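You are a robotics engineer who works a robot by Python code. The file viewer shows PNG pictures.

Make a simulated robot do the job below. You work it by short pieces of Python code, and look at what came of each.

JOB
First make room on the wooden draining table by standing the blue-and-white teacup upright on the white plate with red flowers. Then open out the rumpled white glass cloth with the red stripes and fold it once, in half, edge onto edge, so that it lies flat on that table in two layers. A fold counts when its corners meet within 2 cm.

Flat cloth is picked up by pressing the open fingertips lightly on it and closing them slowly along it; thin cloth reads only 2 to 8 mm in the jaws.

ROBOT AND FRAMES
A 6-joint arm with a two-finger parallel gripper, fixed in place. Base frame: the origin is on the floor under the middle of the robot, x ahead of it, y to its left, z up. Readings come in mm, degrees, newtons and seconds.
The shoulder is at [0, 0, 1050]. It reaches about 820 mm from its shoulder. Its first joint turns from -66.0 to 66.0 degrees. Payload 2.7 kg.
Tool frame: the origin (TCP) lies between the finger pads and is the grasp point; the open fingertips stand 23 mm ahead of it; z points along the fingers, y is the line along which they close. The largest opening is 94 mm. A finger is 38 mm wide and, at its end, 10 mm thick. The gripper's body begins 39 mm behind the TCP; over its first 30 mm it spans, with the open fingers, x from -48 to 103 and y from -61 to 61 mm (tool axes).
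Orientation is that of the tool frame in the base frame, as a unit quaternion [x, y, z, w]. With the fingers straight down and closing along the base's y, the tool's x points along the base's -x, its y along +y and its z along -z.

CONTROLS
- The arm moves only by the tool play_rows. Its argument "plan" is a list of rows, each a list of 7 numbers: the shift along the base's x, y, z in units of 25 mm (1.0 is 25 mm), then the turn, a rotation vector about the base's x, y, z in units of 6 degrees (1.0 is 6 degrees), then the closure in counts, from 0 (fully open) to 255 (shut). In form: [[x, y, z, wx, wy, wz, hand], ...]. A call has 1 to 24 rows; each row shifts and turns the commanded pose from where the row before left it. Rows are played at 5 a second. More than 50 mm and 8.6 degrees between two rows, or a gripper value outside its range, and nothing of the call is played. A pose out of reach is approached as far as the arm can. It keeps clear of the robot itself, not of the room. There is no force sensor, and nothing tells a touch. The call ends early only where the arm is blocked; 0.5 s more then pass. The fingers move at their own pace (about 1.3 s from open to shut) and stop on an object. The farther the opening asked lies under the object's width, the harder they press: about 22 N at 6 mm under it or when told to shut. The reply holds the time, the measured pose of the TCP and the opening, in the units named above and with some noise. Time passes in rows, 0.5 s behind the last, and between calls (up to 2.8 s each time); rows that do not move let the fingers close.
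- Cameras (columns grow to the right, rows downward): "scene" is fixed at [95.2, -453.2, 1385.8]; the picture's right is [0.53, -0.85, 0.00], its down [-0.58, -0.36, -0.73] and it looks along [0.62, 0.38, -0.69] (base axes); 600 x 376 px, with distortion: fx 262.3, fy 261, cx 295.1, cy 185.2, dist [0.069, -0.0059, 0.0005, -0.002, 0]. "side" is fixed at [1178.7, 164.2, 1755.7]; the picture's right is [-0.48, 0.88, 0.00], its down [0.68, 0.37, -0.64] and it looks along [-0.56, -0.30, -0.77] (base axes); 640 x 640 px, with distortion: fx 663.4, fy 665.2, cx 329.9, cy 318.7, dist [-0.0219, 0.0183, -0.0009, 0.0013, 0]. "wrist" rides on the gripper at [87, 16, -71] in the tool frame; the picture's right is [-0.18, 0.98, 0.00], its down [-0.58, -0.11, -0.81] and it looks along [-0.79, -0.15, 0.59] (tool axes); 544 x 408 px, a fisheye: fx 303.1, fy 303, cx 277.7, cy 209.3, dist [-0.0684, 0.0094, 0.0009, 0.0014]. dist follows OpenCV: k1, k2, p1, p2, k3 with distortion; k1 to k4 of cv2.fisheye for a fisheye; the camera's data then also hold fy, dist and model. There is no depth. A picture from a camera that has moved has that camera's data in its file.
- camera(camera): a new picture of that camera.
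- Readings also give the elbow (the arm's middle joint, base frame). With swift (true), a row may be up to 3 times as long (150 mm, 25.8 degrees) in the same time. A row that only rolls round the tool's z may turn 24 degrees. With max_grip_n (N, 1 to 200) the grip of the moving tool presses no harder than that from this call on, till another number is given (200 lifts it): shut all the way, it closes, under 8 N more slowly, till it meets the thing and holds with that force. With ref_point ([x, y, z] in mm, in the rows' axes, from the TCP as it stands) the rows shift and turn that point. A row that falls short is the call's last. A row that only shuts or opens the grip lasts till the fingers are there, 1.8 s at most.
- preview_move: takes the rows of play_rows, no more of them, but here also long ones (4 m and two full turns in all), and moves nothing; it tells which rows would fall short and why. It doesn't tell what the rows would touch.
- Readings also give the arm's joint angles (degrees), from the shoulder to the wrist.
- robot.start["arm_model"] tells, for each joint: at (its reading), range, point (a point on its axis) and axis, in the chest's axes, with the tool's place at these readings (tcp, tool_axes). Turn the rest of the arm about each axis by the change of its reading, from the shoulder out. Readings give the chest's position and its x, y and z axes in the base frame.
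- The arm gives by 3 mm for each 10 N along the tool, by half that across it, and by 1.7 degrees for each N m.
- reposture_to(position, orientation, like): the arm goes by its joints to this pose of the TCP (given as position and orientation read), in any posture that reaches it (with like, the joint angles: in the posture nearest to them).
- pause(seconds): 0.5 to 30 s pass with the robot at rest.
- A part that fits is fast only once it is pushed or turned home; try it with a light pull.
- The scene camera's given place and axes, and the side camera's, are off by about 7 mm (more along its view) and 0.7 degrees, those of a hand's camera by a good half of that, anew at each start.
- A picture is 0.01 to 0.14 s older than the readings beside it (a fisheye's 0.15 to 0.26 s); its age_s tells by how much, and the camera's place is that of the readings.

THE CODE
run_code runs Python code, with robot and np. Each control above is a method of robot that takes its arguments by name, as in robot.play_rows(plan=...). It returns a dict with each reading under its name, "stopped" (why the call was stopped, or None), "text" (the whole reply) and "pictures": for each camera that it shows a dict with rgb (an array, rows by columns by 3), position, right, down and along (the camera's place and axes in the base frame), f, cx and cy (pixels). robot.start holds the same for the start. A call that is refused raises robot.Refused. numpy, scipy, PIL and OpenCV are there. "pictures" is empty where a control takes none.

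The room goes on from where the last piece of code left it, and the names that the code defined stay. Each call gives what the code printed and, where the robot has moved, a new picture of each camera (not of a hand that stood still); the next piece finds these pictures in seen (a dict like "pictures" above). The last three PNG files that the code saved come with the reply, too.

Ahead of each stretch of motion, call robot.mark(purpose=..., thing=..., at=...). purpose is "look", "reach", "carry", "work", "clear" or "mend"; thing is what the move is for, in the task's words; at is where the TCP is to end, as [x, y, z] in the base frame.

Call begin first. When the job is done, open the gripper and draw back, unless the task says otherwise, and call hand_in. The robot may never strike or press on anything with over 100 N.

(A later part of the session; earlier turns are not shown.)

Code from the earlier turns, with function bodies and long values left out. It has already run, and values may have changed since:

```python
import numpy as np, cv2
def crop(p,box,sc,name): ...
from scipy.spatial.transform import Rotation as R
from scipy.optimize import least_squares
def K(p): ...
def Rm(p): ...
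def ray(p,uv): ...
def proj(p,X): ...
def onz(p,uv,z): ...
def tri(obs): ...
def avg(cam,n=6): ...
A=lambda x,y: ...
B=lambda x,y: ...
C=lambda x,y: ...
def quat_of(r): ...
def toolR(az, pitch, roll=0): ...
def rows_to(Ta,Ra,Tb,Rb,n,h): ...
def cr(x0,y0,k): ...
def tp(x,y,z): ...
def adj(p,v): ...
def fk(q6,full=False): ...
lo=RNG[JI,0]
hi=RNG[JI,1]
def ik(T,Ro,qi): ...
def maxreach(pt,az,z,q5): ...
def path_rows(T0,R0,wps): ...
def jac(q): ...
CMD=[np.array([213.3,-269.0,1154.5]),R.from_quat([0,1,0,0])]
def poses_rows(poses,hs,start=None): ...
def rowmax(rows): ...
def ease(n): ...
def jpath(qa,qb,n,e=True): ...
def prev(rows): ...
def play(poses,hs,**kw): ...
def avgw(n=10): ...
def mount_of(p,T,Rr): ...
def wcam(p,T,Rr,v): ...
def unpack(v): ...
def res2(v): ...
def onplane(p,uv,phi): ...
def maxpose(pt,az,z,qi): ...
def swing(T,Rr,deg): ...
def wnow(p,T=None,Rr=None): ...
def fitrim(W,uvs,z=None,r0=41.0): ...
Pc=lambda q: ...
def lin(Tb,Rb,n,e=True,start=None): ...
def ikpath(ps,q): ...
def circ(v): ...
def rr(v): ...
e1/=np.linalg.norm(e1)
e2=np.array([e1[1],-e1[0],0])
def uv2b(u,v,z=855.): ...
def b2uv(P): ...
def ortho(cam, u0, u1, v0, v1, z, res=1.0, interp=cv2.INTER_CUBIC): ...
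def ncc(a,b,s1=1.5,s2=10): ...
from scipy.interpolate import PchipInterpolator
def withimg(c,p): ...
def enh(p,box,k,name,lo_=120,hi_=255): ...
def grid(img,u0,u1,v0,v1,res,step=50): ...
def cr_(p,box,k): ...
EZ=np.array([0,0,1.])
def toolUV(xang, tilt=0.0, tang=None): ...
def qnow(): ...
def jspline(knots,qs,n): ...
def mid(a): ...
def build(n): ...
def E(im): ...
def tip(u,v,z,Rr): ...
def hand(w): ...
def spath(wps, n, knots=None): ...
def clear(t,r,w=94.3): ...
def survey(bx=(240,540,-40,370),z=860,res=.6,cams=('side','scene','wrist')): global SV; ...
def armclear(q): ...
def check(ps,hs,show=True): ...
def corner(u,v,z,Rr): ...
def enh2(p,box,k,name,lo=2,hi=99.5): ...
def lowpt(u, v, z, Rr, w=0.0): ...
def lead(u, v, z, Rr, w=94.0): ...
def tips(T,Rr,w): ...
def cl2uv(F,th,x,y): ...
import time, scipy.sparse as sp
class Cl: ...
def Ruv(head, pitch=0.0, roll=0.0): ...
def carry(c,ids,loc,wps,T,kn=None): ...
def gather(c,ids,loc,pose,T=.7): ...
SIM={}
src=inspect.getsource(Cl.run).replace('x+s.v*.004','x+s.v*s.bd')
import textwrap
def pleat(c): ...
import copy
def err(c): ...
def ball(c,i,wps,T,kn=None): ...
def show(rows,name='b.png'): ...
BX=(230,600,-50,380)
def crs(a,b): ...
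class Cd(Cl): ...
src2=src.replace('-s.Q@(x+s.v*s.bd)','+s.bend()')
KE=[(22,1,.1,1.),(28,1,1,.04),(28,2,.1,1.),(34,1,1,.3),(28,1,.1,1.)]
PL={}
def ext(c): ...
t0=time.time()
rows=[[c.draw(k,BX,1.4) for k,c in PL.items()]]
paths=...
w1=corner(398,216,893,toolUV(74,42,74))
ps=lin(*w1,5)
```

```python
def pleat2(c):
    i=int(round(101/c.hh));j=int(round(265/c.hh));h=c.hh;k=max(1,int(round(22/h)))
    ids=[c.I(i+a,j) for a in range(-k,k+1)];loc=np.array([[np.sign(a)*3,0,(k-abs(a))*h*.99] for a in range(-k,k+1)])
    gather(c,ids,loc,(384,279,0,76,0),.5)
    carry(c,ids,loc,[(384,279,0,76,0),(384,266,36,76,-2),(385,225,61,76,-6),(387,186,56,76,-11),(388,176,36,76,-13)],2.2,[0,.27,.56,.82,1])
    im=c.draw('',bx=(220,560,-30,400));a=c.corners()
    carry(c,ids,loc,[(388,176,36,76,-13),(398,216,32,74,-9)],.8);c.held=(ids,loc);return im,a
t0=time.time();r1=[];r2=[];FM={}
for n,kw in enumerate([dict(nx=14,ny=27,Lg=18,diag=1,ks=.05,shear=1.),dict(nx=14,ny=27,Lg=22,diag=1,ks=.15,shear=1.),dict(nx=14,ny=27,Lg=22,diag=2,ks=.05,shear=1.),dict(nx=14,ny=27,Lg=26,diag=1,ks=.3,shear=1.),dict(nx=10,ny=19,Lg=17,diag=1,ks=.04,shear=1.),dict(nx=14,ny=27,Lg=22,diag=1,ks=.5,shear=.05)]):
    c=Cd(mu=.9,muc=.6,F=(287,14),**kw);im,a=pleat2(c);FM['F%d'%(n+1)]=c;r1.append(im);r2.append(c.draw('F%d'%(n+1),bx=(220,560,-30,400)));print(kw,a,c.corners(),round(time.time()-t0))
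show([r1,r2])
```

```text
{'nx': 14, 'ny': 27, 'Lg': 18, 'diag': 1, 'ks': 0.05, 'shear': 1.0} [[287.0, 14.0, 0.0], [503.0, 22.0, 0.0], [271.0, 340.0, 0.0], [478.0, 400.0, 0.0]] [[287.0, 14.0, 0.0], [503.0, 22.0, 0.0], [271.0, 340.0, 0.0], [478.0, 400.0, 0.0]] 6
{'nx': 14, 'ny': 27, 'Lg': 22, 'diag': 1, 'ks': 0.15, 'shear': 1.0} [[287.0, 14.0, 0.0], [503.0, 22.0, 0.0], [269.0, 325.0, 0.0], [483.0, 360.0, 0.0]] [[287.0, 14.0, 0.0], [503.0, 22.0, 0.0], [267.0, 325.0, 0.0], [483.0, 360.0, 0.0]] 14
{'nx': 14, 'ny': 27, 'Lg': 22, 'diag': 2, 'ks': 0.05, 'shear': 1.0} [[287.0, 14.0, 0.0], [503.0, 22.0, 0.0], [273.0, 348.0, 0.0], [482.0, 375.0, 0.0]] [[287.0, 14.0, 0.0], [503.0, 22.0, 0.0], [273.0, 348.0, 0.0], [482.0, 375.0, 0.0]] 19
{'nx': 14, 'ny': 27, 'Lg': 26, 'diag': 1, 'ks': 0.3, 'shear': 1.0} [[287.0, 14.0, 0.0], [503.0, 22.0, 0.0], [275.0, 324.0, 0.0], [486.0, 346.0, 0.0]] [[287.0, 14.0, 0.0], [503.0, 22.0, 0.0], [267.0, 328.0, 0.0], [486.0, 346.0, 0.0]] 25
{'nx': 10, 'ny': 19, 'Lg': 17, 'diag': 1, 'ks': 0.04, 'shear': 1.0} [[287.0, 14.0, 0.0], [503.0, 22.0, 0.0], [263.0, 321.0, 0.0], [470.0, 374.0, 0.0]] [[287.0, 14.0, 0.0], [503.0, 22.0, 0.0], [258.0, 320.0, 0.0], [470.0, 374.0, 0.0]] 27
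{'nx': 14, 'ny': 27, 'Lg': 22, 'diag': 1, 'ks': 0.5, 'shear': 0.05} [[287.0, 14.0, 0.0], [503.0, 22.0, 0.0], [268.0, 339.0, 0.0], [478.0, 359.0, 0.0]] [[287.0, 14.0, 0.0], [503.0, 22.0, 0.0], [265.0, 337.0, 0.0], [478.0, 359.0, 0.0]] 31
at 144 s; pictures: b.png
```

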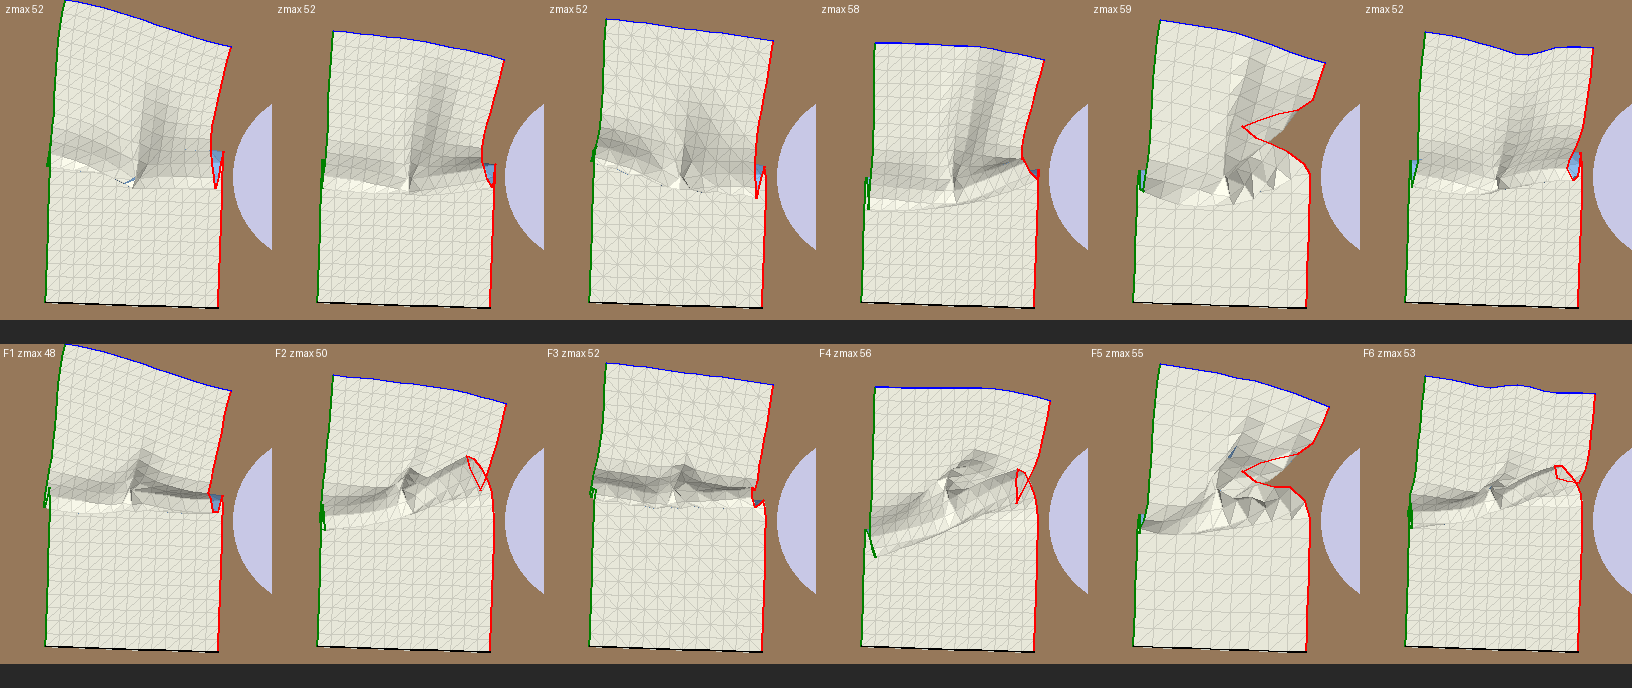

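```python
def tA(xang,tilt=0.,tang=None):
    d=lambda a:np.array([np.cos(np.radians(a)),np.sin(np.radians(a)),0]);x=d(xang);z=-EZ
    return R.from_rotvec(np.cross(-EZ,d(xang if tang is None else tang))*np.radians(tilt))*R.from_matrix(np.c_[x,np.cross(z,x),z])
def mk(kw):
    c=Cd(F=(287,14),**kw);i=int(round(101/c.hh));j=int(round(265/c.hh));h=c.hh;k=max(1,int(round(27/h)))
    ids=[c.I(i+a,j) for a in range(-k,k+1)];loc=np.array([[np.sign(a)*3,0,(k-abs(a))*h*.99] for a in range(-k,k+1)])
    gather(c,ids,loc,(384,279,0,76,0),.4)
    W=np.array([(384,279,0,76,0),(384,266,36,76,-2),(385,225,61,76,-6),(387,186,56,76,-11),(388,176,36,76,-13),(398,216,32,74,-9)],float);f=PchipInterpolator([0,.2,.42,.62,.76,1],W,axis=0)
    iA,iB=c.n-c.nx,c.n-1;A0,B0=c.x[iA].copy(),c.x[iB].copy()
    def pin(a):
        w=f(a);b=np.clip((a-.05)/.65,0,1);return ids+[iA,iB],np.vstack([w[:3]+Ruv(*w[3:]).apply(loc),A0+(np.array([263,264,0])-A0)*b,B0+(np.array([448,368,0])-B0)*b])
    c.run(2.4,pin);c.v*=0;c.run(.5);return c
ENS={'G1':dict(Lg=18,diag=1,ks=.3,shear=1.,mu=.9,muc=.6),'G2':dict(Lg=23,diag=0,ks=.3,shear=1.,mu=.7,muc=.7),'G3':dict(Lg=28,diag=2,ks=.3,shear=1.,mu=.6,muc=.4),
     'G4':dict(nx=14,ny=27,Lg=20,diag=1,ks=.6,shear=1.,mu=.9,muc=.8),'G5':dict(nx=14,ny=27,Lg=26,diag=1,ks=.6,shear=.3,mu=.7,muc=.5),'G6':dict(nx=12,ny=23,Lg=22,diag=2,ks=1,shear=.05,mu=.6,muc=.6)}
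t0=time.time();PL={k:mk(v) for k,v in ENS.items()};print(time.time()-t0)
def clampA(c):
    k=1 if c.hh>19 else 2;s_=c.r[:,0]+428-c.r[:,1];ids=np.where(s_<k*c.hh*1.05)[0];base=ids[s_[ids]>k*c.hh*.9]
    p0=c.x[ids].copy();m=c.x[base].mean(0);ax=c.x[base[-1]]-c.x[base[0]];ax/=np.linalg.norm(ax)
    if np.cross(ax,c.x[c.n-c.nx]-m)[2]<0: ax=-ax
    c.run(.3,lambda a:(ids,m+R.from_rotvec(ax*np.pi/2*a).apply(p0-m)))
    return ids,m,c.x[ids]-m
def foldA(c,wps,Rs,T=4.,kn=None,snap=None):
    ids,m,loc=clampA(c);kn=np.linspace(0,1,len(wps)+1) if kn is None else kn
    fp=PchipInterpolator(kn,np.vstack([m,wps]),axis=0);Rm=Rs[len(Rs)//2];fr=PchipInterpolator(kn,np.array([(r*Rm.inv()).as_rotvec() for r in Rs]),axis=0);l0=Rs[0].inv().apply(loc)
    P=lambda a:(ids,fp(a)+(R.from_rotvec(fr(a))*Rm).apply(l0))
    if snap is None: c.run(T,P)
    else:
        for a,b in zip(kn[:-1],kn[1:]): c.run(T*(b-a),lambda t:P(a+(b-a)*t));snap.append(c.draw('',BX,1.6))
    c.v*=0;c.run(.5)
WP=[(325,325,105),(368,315,172),(402,232,162),(392,118,98),(342,48,42),(300,28,10)]
S={'S0':[tA(78,30),tA(78,50),tA(78,60),tA(78,55),tA(75,50),tA(72,50),tA(72,50)],
   'S1':[tA(78,30),tA(72,52,80),tA(58,62,80),tA(40,58,85),tA(22,52,92),tA(10,48,98),tA(5,48,100)],
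   'S2':[tA(72,30),tA(55,52,65),tA(30,60,60),tA(0,52,50),tA(-30,48,42),tA(-48,45,38),tA(-52,45,38)]}
rows=[[c.draw(k,BX,1.6) for k,c in PL.items()]]
for n in ('S1',):
    ims=[]
    for k in PL:
        c=copy.deepcopy(PL[k]);foldA(c,WP,S[n]);SIM[n,k]=c;ims.append(c.draw('%s %s %s %s'%(n,k,err(c),ext(c)),BX,1.6))
    rows.append(ims)
show(rows);print(time.time()-t0)
```

```text
33.06985807418823
72.5561773777008
at 144 s; pictures: b.png
```

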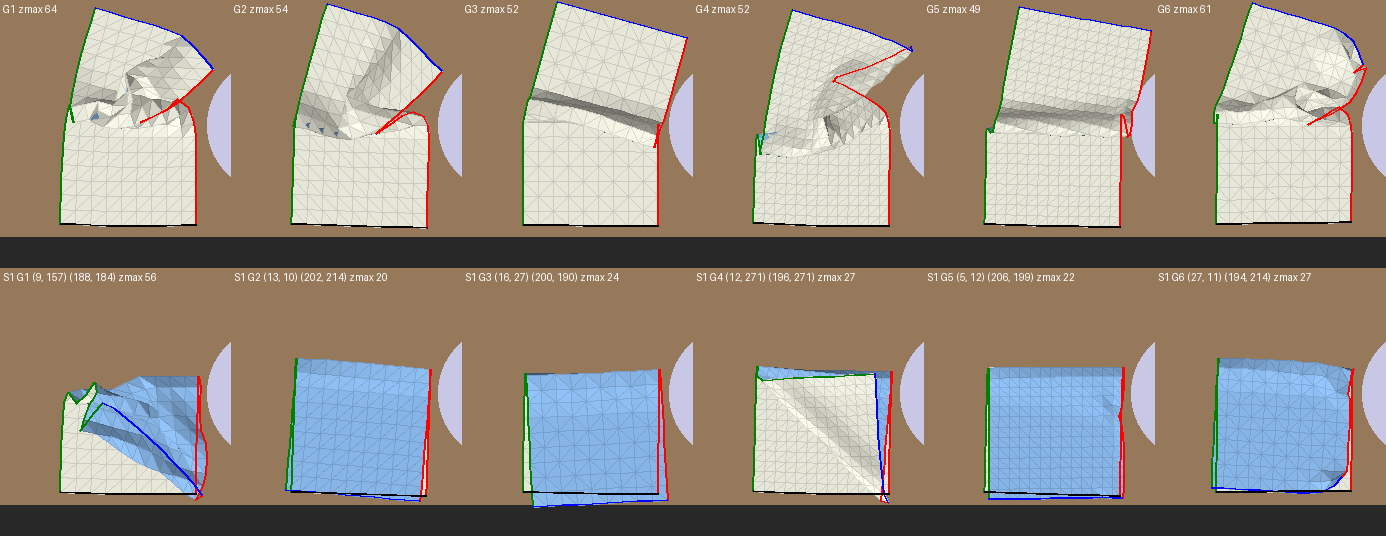

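```python
t0=time.time()
PA={'P2':([(325,325,105),(368,318,180),(450,260,130),(485,190,60),(450,105,38),(375,45,26),(300,28,10)],
          [tA(78,30),tA(72,52,80),tA(58,62,80),tA(40,60,75),tA(28,54,85),tA(18,50,92),tA(10,48,98),tA(5,48,100)]),
    'P3':([(325,325,105),(375,315,190),(450,235,190),(470,140,130),(420,70,70),(355,35,32),(300,28,10)],
          [tA(78,30),tA(72,52,80),tA(58,62,80),tA(40,60,75),tA(28,54,85),tA(18,50,92),tA(10,48,98),tA(5,48,100)])}
rows=[]
for n,(wp,rs) in PA.items():
    ims=[]
    for k in PL:
        c=copy.deepcopy(PL[k]);foldA(c,wp,rs,4.);SIM[n,k]=c;ims.append(c.draw('%s %s %s %s'%(n,k,err(c),ext(c)),BX,1.6))
    rows.append(ims)
show(rows);print(time.time()-t0)
```

```text
62.43149757385254
at 144 s; pictures: b.png
```

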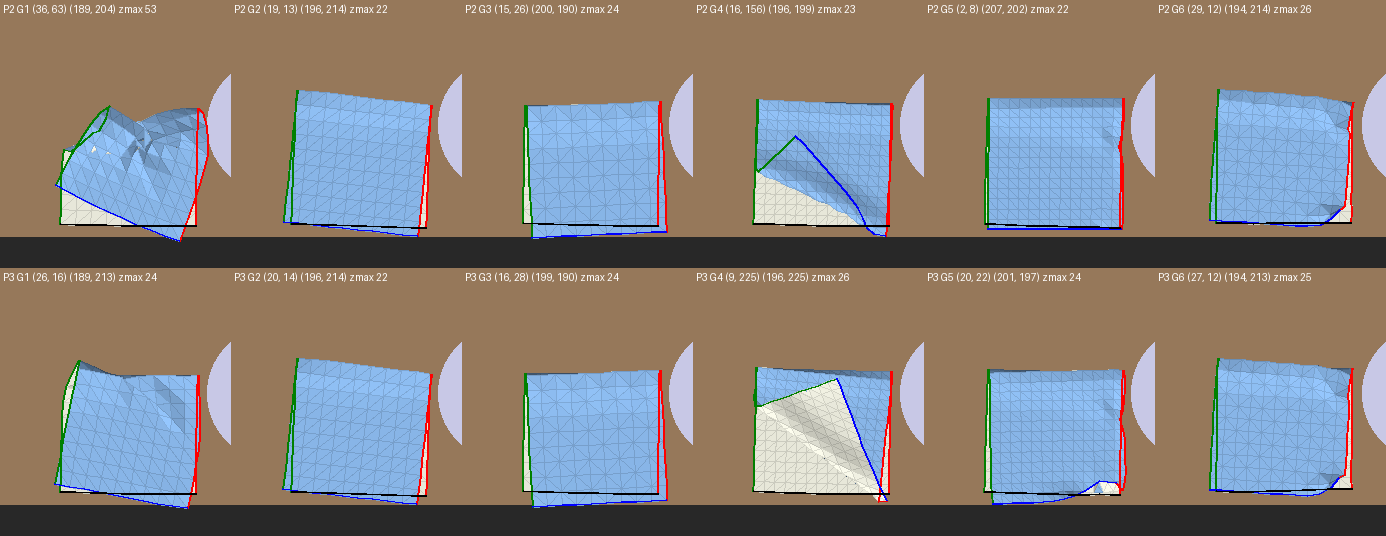

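```python
a=(CMD[0].copy(),CMD[1])
w1=corner(396,210,925,toolUV(76,41,76));w2=corner(325,238,935,toolUV(86,36,86))
ps=[a]+spath([w1,w2],9,[0,.38,1]);hs=[hand(34)]+[hand(36)]*9
if check(ps,hs,show=False):
    robot.mark(purpose='reach',thing='glass cloth: let go and go to its red-side far corner',at=[float(x) for x in w2[0]])
    r=play(ps,hs)
    survey(bx=(200,560,-40,450),z=861,res=.6)
    enh(SV['scene'],(250,125,385,215),9,'c.png',60)
```

```text
[21.6  2.7] every row is in reach min clear (tips, body, cup, arm-cup, arm-table) [ 36.   67.9  76.  112.   84. ]
t 146.9 pos [660.8, -260.3, 965.8] err [-0.2 -0.3  1. ] [-0.   0.  -0.2] w 36.2 q [14.2, 62.9, 0.0, 47.6, -24.8, 39.4, -137.9] stopped None
at 147 s; pictures: scene, wrist, side, a.png, c.png
```

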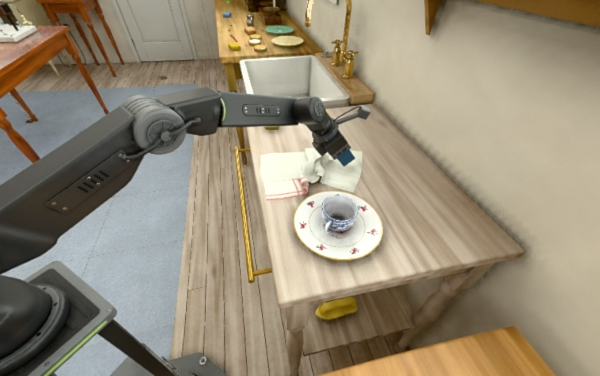

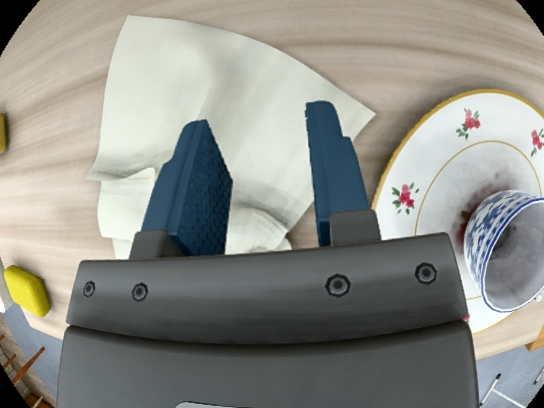

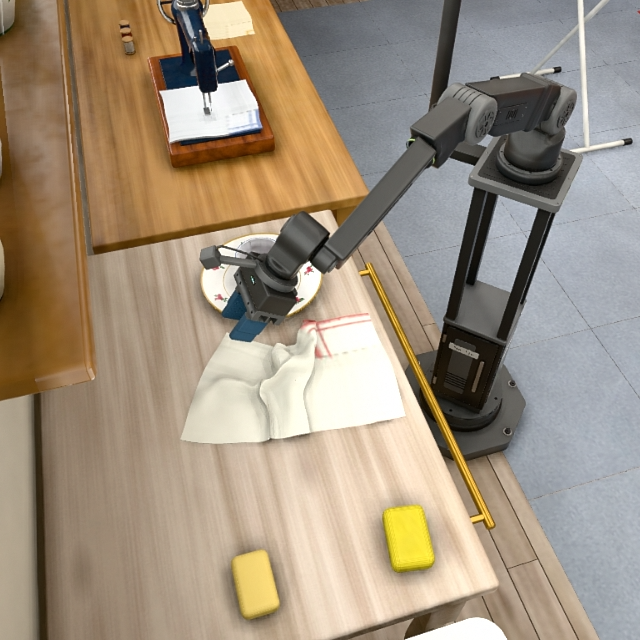

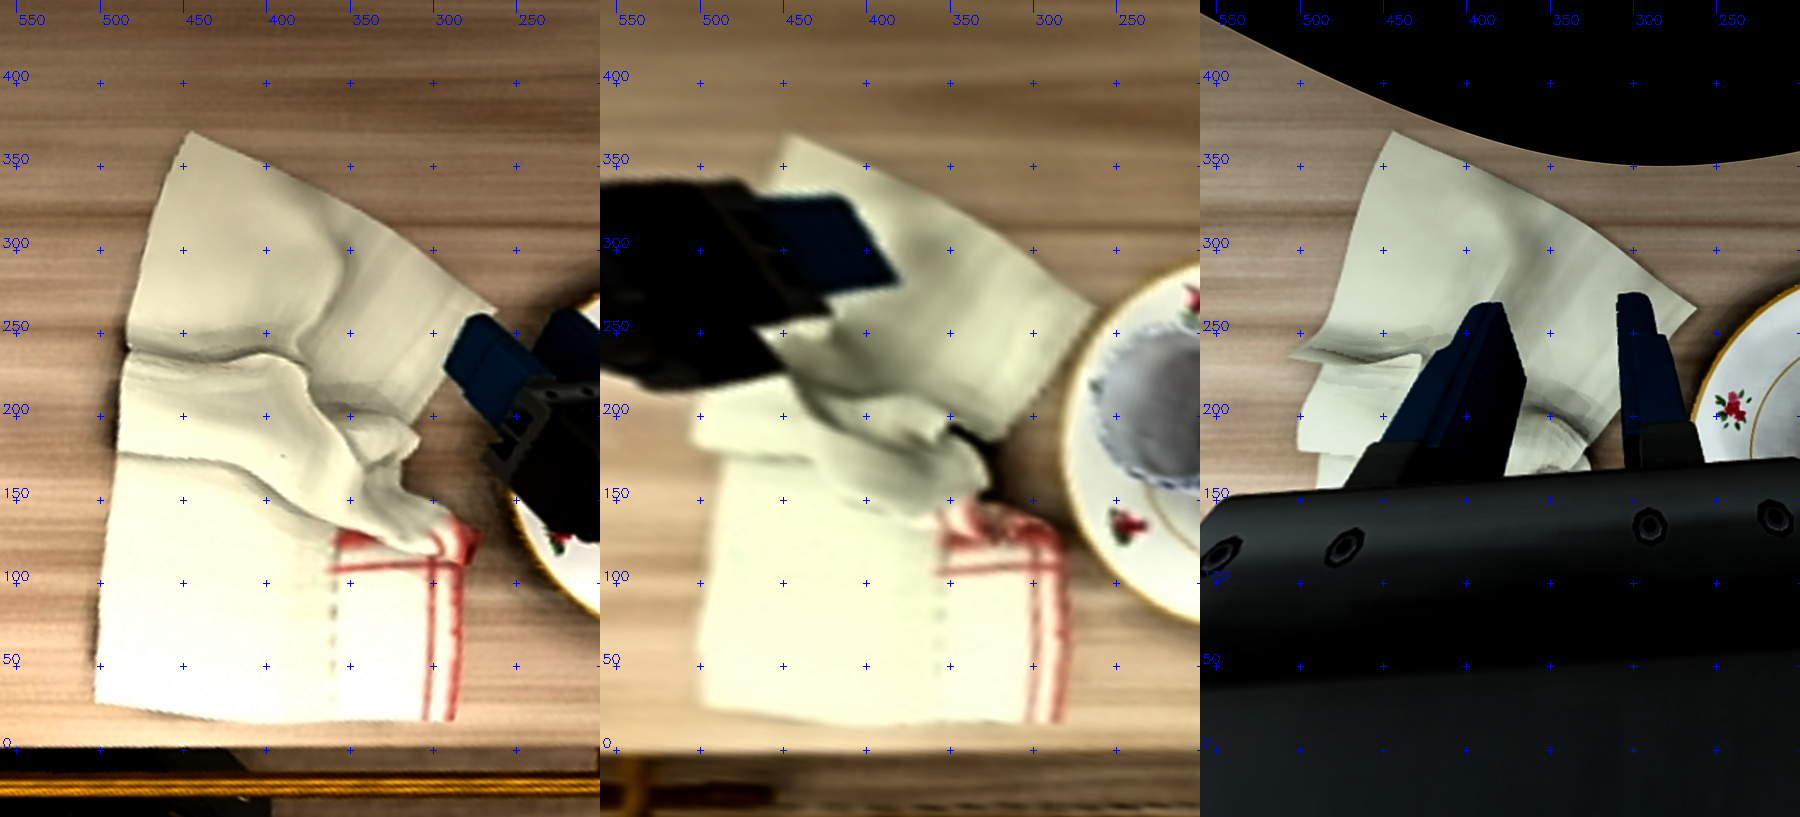

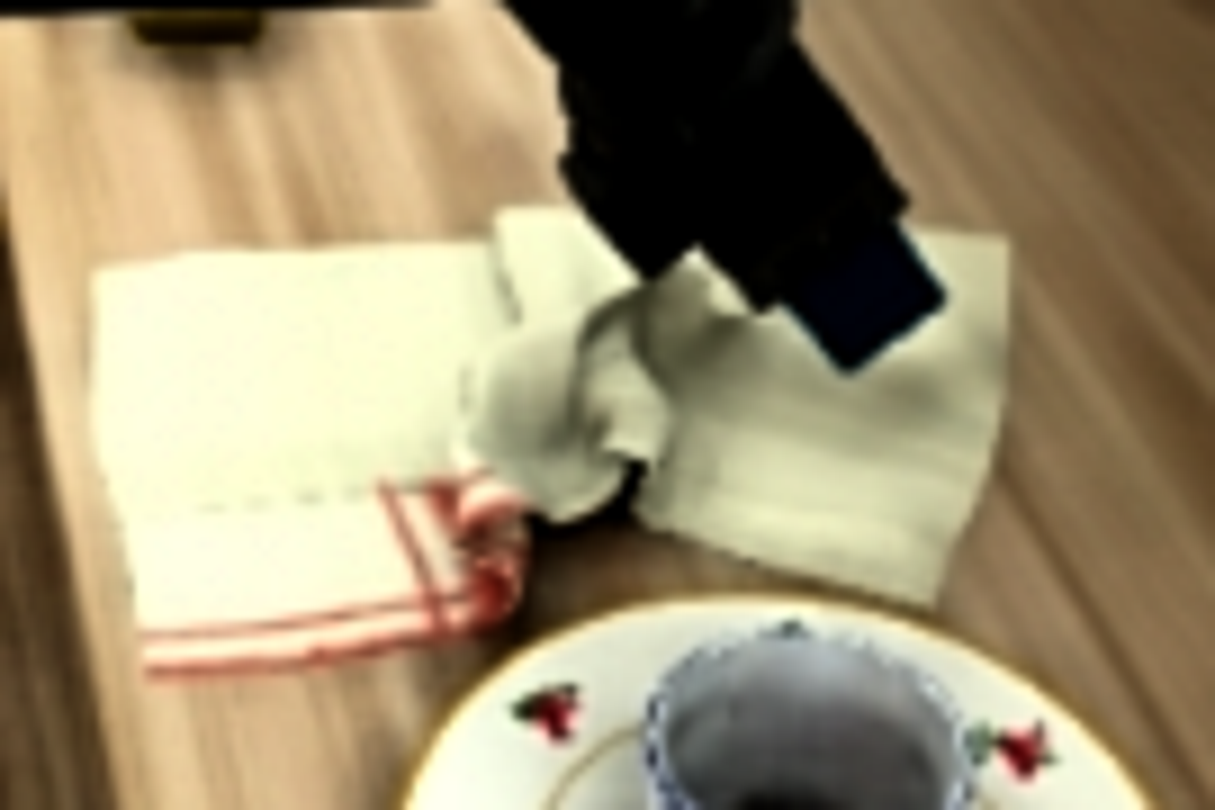

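```python
import os;print(os.cpu_count())
t0=time.time()
ENS.update({'G7':dict(nx=14,ny=27,Lg=17,diag=2,ks=.6,shear=.5,mu=.8,muc=.7)})
PL['G7']=mk(ENS['G7'])
RS8=[tA(78,30),tA(72,52,80),tA(58,62,80),tA(40,60,75),tA(28,54,85),tA(18,50,92),tA(10,48,98),tA(5,48,100)]
BX=(230,620,-30,440)
rows=[]
for k in('G4','G7'):
  for wp in ([(310,335,105),(345,335,175),(440,280,95),(500,215,35),(465,115,30),(385,50,24),(302,36,10)],):
    c=copy.deepcopy(PL[k]);sn=[];foldA(c,wp,RS8,4.5,snap=sn);rows.append(sn[1:]+[c.draw('%s %s %s'%(k,err(c),ext(c)),BX,1.6)])
for k in('G4','G7'):
    c=copy.deepcopy(PL[k]);sn=[];foldA(c,[(325,325,105),(375,315,190),(420,250,215),(420,180,170),(400,110,100),(355,55,45),(302,36,10)],RS8,4.5,snap=sn);rows.append(sn[1:]+[c.draw('%s %s %s'%(k,err(c),ext(c)),BX,1.6)])
show(rows);print(time.time()-t0)
```

```text
2
44.682738304138184
at 147 s; pictures: b.png
```

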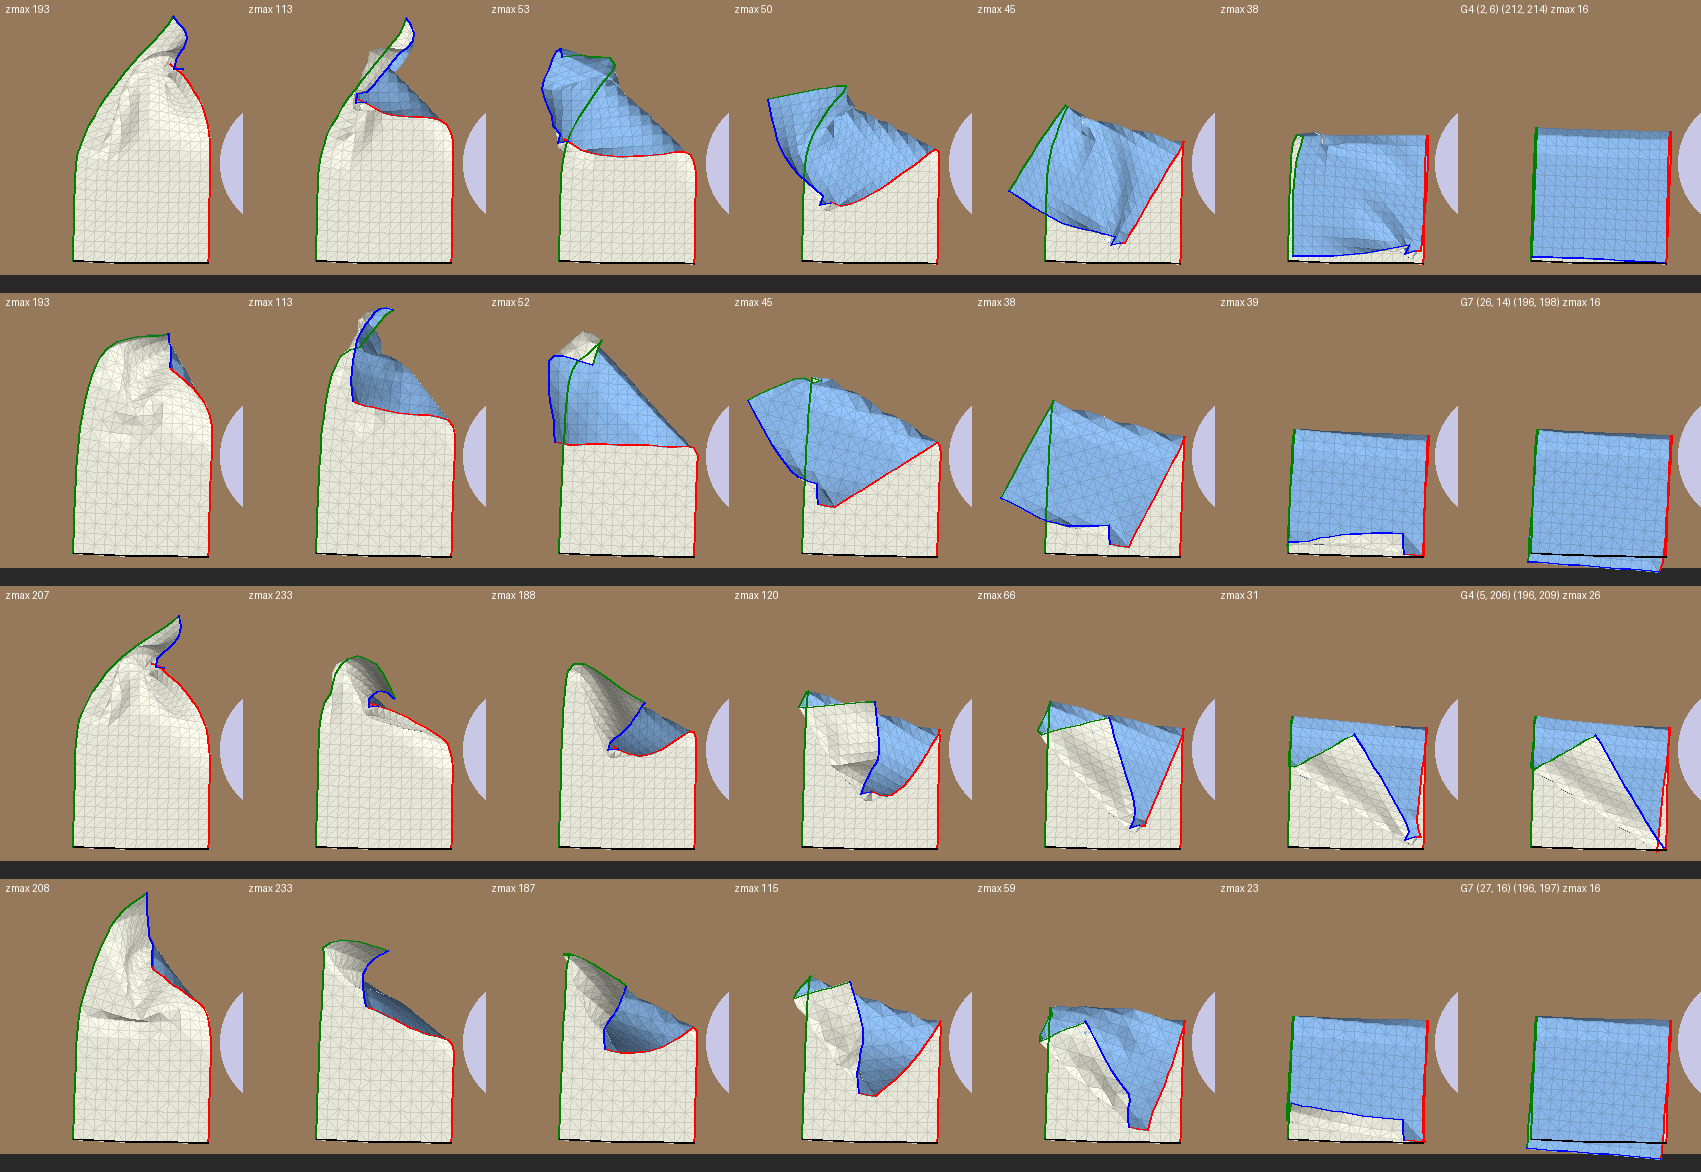

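```python
CP=np.array([-12,0,21.])   # point of the tool where the cloth leaves the jaws
def wrist_ik(p,w,qi):
    f=lambda a:(lambda t,r:t+r.apply(CP)-uv2b(*p))(*fk(np.r_[a,w]))
    o=least_squares(f,qi[:3],bounds=(lo[:3]+2,hi[:3]-2));return np.r_[o.x,w],np.linalg.norm(o.fun)
def desc(Rr):
    x,z=Rr.apply([1,0,0]),Rr.apply([0,0,1]);hd=lambda a:round(np.degrees(np.arctan2(a@e2,a@e1)))
    return 'tilt %d to %d, x to %d up %d'%(np.degrees(np.arccos(-z[2])),hd(z),hd(x),np.degrees(np.arcsin(x[2])))
RP=toolUV(84,31,84);PP=corner(287.6,260,859.5,RP);qP,e=ik(*PP,qnow());print(qP,e,np.linalg.det(jac(qP)),clear(*PP,36),armclear(qP))
KN=[((318,322,960),(-40,16,-138)),((350,325,1030),(-62,6,-124)),((432,280,955),(-80,-2,-115)),((488,222,897),(-95,-8,-115)),((460,128,892),(-112,-20,-122)),((390,66,886),(-124,-32,-132)),((314,50,874),(-128,-42,-140))]
q=qP;QS=[qP]
for p,w in KN:
    q,e=wrist_ik(p,np.array(w,float),q);QS.append(q);t,r=fk(q);print(p,q,round(e,1),desc(r),clear(t,r,2),armclear(q))
```

```text
[  18.8   75.2   34.3  -15.4   42.1 -150.8] 2.365000794021861e-12 1.971449466144968 (2.5, 46.7, 26) (48, 60)
(318, 322, 960) [  19.2   69.3   42.   -40.    16.  -138. ] 0.0 tilt 56 to 76, x to 70 up 56 (95.5, 108.7, 95) (101, 126)
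(350, 325, 1030) [  19.3   64.5   46.   -62.     6.  -124. ] 0.0 tilt 66 to 70, x to 50 up 65 (164.4, 164.7, 149) (137, 175)
(432, 280, 955) [  15.2   69.4   48.3  -80.    -2.  -115. ] 0.0 tilt 62 to 58, x to 30 up 59 (88.7, 94.6, 151) (125, 110)
(488, 222, 897) [  11.7   71.4   52.   -95.    -8.  -115. ] 0.0 tilt 56 to 47, x to 7 up 49 (29.8, 39.3, 187) (144, 63)
(460, 128, 892) [  13.1   56.3   76.5 -112.   -20.  -122. ] 0.0 tilt 42 to 30, x to -13 up 34 (25.4, 45.9, 178) (141, 74)
(390, 66, 886) [  18.7   47.2   91.4 -124.   -32.  -132. ] 0.0 tilt 33 to 11, x to -27 up 27 (20.7, 52.3, 138) (122, 78)
(314, 50, 874) [  27.5   45.3   97.1 -128.   -42.  -140. ] 0.0 tilt 32 to -4, x to -30 up 30 (9.5, 46.3, 81) (84, 67)
at 147 s; pictures: none, as the robot has not moved
```

```python
def toA(Rr):
    f=lambda a:np.array([a@e1,a@e2,a[2]]);x,z=f(Rr.apply([1,0,0])),f(Rr.apply([0,0,1]));return R.from_matrix(np.c_[x,np.cross(z,x),z])
def clampA(c):
    k=2 if c.hh>19 else 3;s_=c.r[:,0]+428-c.r[:,1];ids=np.where(s_<k*c.hh*1.03)[0];base=ids[s_[ids]>k*c.hh*.93]
    p0=c.x[ids].copy();m=c.x[base].mean(0);ax=c.x[base[-1]]-c.x[base[0]];ax/=np.linalg.norm(ax)
    if np.cross(ax,c.x[c.n-c.nx]-m)[2]<0: ax=-ax
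    ids=np.array([i for i in ids if max(c.r[i,0],428-c.r[i,1])<(k-.5)*c.hh]);p0=c.x[ids].copy()
    c.run(.3,lambda a:(ids,m+R.from_rotvec(ax*np.pi/2*a).apply(p0-m)))
    return ids,m,c.x[ids]-m
def solve(KN,q):
    QS=[q]
    for p,w in KN:
        q,e=wrist_ik(p,np.array(w,float),q);QS.append(q);t,r=fk(q);print(p,q,round(e,1),desc(r),clear(t,r,2),armclear(q))
    return QS
KN=[((318,322,960),(-40,16,-138)),((350,325,1030),(-62,6,-124)),((432,280,955),(-82,-2,-115)),((490,222,897),(-97,-8,-117)),((460,128,890),(-112,-23,-130)),((390,66,885),(-120,-38,-147)),((314,50,876),(-120,-52,-160))]
QS=solve(KN,qP)
wp=[(p[0],p[1],p[2]-862) for p,w in KN];rs=[toA(fk(q)[1]) for q in QS]
t0=time.time();ims=[]
for k in PL:
    c=copy.deepcopy(PL[k]);foldA(c,wp,rs,4.5);SIM['Q',k]=c;ims.append(c.draw('%s %s %s'%(k,err(c),ext(c)),(230,570,-30,330),1.35))
show([ims]);print(time.time()-t0)
```

```text
(318, 322, 960) [  19.2   69.3   42.   -40.    16.  -138. ] 0.0 tilt 56 to 76, x to 70 up 56 (95.5, 108.7, 95) (101, 126)
(350, 325, 1030) [  19.3   64.5   46.   -62.     6.  -124. ] 0.0 tilt 66 to 70, x to 50 up 65 (164.4, 164.7, 149) (137, 175)
(432, 280, 955) [  15.3   69.4   48.4  -82.    -2.  -115. ] 0.0 tilt 62 to 58, x to 26 up 58 (88.4, 94.6, 153) (125, 110)
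(490, 222, 897) [  11.6   71.7   51.5  -97.    -8.  -117. ] 0.0 tilt 56 to 47, x to 2 up 46 (29.4, 36.5, 192) (145, 63)
(460, 128, 890) [  13.8   57.    75.7 -112.   -23.  -130. ] 0.0 tilt 42 to 27, x to -21 up 31 (23.1, 41.3, 176) (134, 72)
(390, 66, 885) [  20.3   48.7   90.3 -120.   -38.  -147. ] 0.0 tilt 37 to 3, x to -40 up 28 (19.0, 45.2, 132) (107, 73)
(314, 50, 876) [  30.4   48.2   95.9 -120.   -52.  -160. ] 0.0 tilt 43 to -11, x to -47 up 37 (9.8, 32.9, 68) (62, 59)
51.56919622421265
at 147 s; pictures: b.png
```

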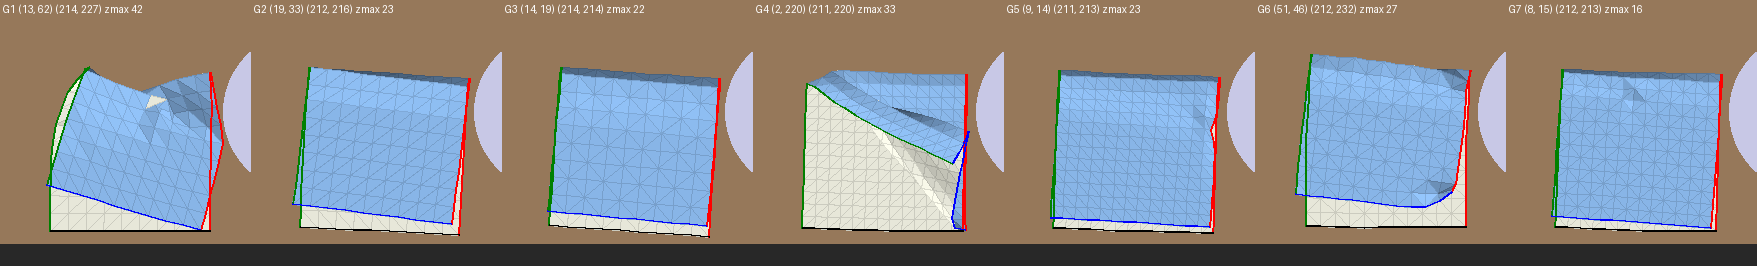

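```python
print(b2uv(onz(SV['wrist'],[(376,114.5)],860)))
RP=toolUV(84,31,84);PP=corner(288,261,859.7,RP)
ps=spath([corner(292,258,888,toolUV(84,32,84)),PP],9,[0,.55,1])
if check(ps,hand(36),show=False):
    robot.mark(purpose='reach',thing='glass cloth: pinch its red-side far corner',at=[float(x) for x in PP[0]])
    r=play(ps,hand(36))
    W1=wnow(avgw(6)[0]);enh(W1,(150,60,420,260),4,'b.png',60)
    print(tips(*CMD,36))
```

```text
[[261.4 264.4 860. ]]
[15.5  1.2] every row is in reach min clear (tips, body, cup, arm-cup, arm-table) [ 2.7 46.9 27.  48.  60. ]
t 149.1 pos [652.4, -303.3, 891.0] err [-0.7  0.7  1.8] [-0.2  0.  -0.3] w 36.2 q [18.7, 75.1, 0.0, 34.3, -15.8, 42.2, -150.4] stopped None
[[306. 259. 860.]
 [309. 292. 879.]
 [316. 258. 860.]
 [319. 290. 879.]
 [270. 263. 860.]
 [274. 295. 879.]
 [260. 264. 860.]
 [264. 296. 879.]]
at 149 s; pictures: scene, wrist, side, b.png
```

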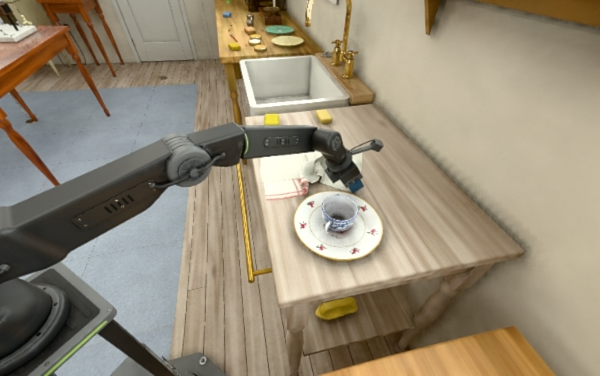

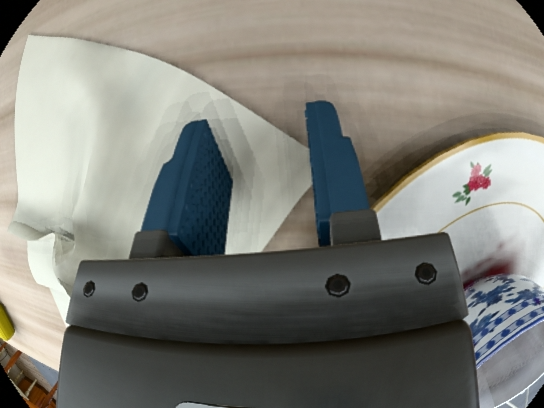

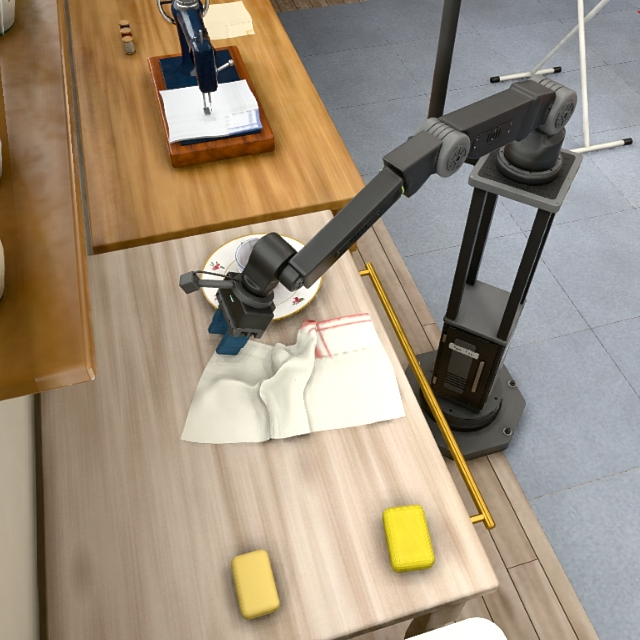

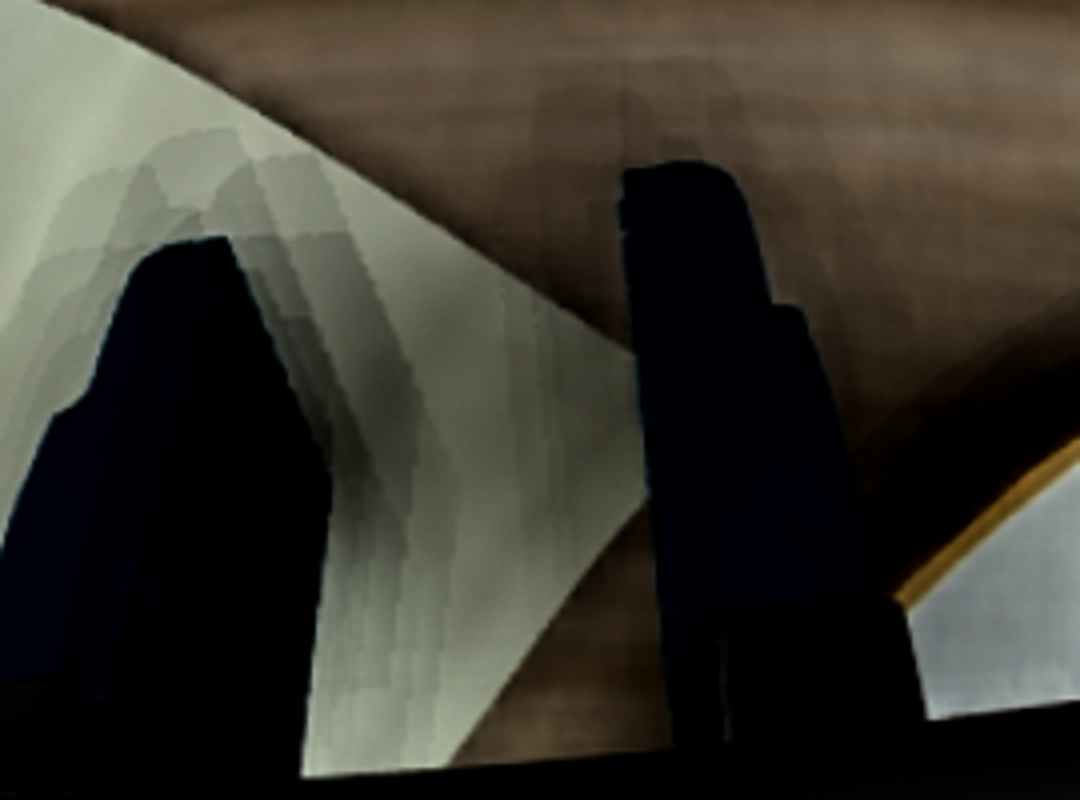

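```python
r=play([PP]*5,[hand(27),hand(18),hand(9),255,255])
W2=wnow(avgw(6)[0]);enh(W2,(150,40,420,260),4,'b.png',30)
qP,e=ik(*PP,qnow())
KN=[((296,278,895),(-22,34,-148)),((318,318,960),(-40,17,-138)),((348,325,1025),(-60,7,-125))]
QS=solve(KN,qP)
qs=jspline([0,.25,.62,1],QS,13);ps=[fk(q) for q in qs]
ok=check(ps,255,show=False)
if r['width']>1.2 and ok:
    robot.mark(purpose='work',thing='glass cloth: lift its corner and pull the slack out for the fold',at=[float(x) for x in ps[-1][0]])
    r=play(ps,255)
    survey(bx=(200,580,-40,450),z=861,res=.63)
```

```text
t 151.3 pos [652.6, -303.3, 891.0] err [-0.5  0.7  1.8] [-0.2 -0.2 -0.2] w 2.4 q [18.7, 75.0, 0.0, 34.4, -15.7, 42.1, -150.5] stopped None
(296, 278, 895) [  18.3   71.    40.4  -22.    34.  -148. ] 0.0 tilt 38 to 83, x to 80 up 38 (31.8, 68.0, 47) (63, 84)
(318, 318, 960) [  18.9   68.6   43.   -40.    17.  -138. ] 0.0 tilt 55 to 77, x to 69 up 55 (95.4, 109.9, 96) (102, 127)
(348, 325, 1025) [  19.1   64.8   45.7  -60.     7.  -125. ] 0.0 tilt 66 to 71, x to 53 up 65 (159.5, 160.7, 145) (136, 173)
[16.3  4.4] every row is in reach min clear (tips, body, cup, arm-cup, arm-table) [10.6 52.9 32.  52.  67. ]
t 154.4 pos [722.9, -295.7, 1045.1] err [-2.1  0.8  0.7] [0.1 0.1 0.1] w 2.0 q [19.4, 64.2, 0.0, 47.0, -64.7, 6.4, -120.2] stopped None
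at 155 s; pictures: scene, wrist, side, b.png, a.png
```

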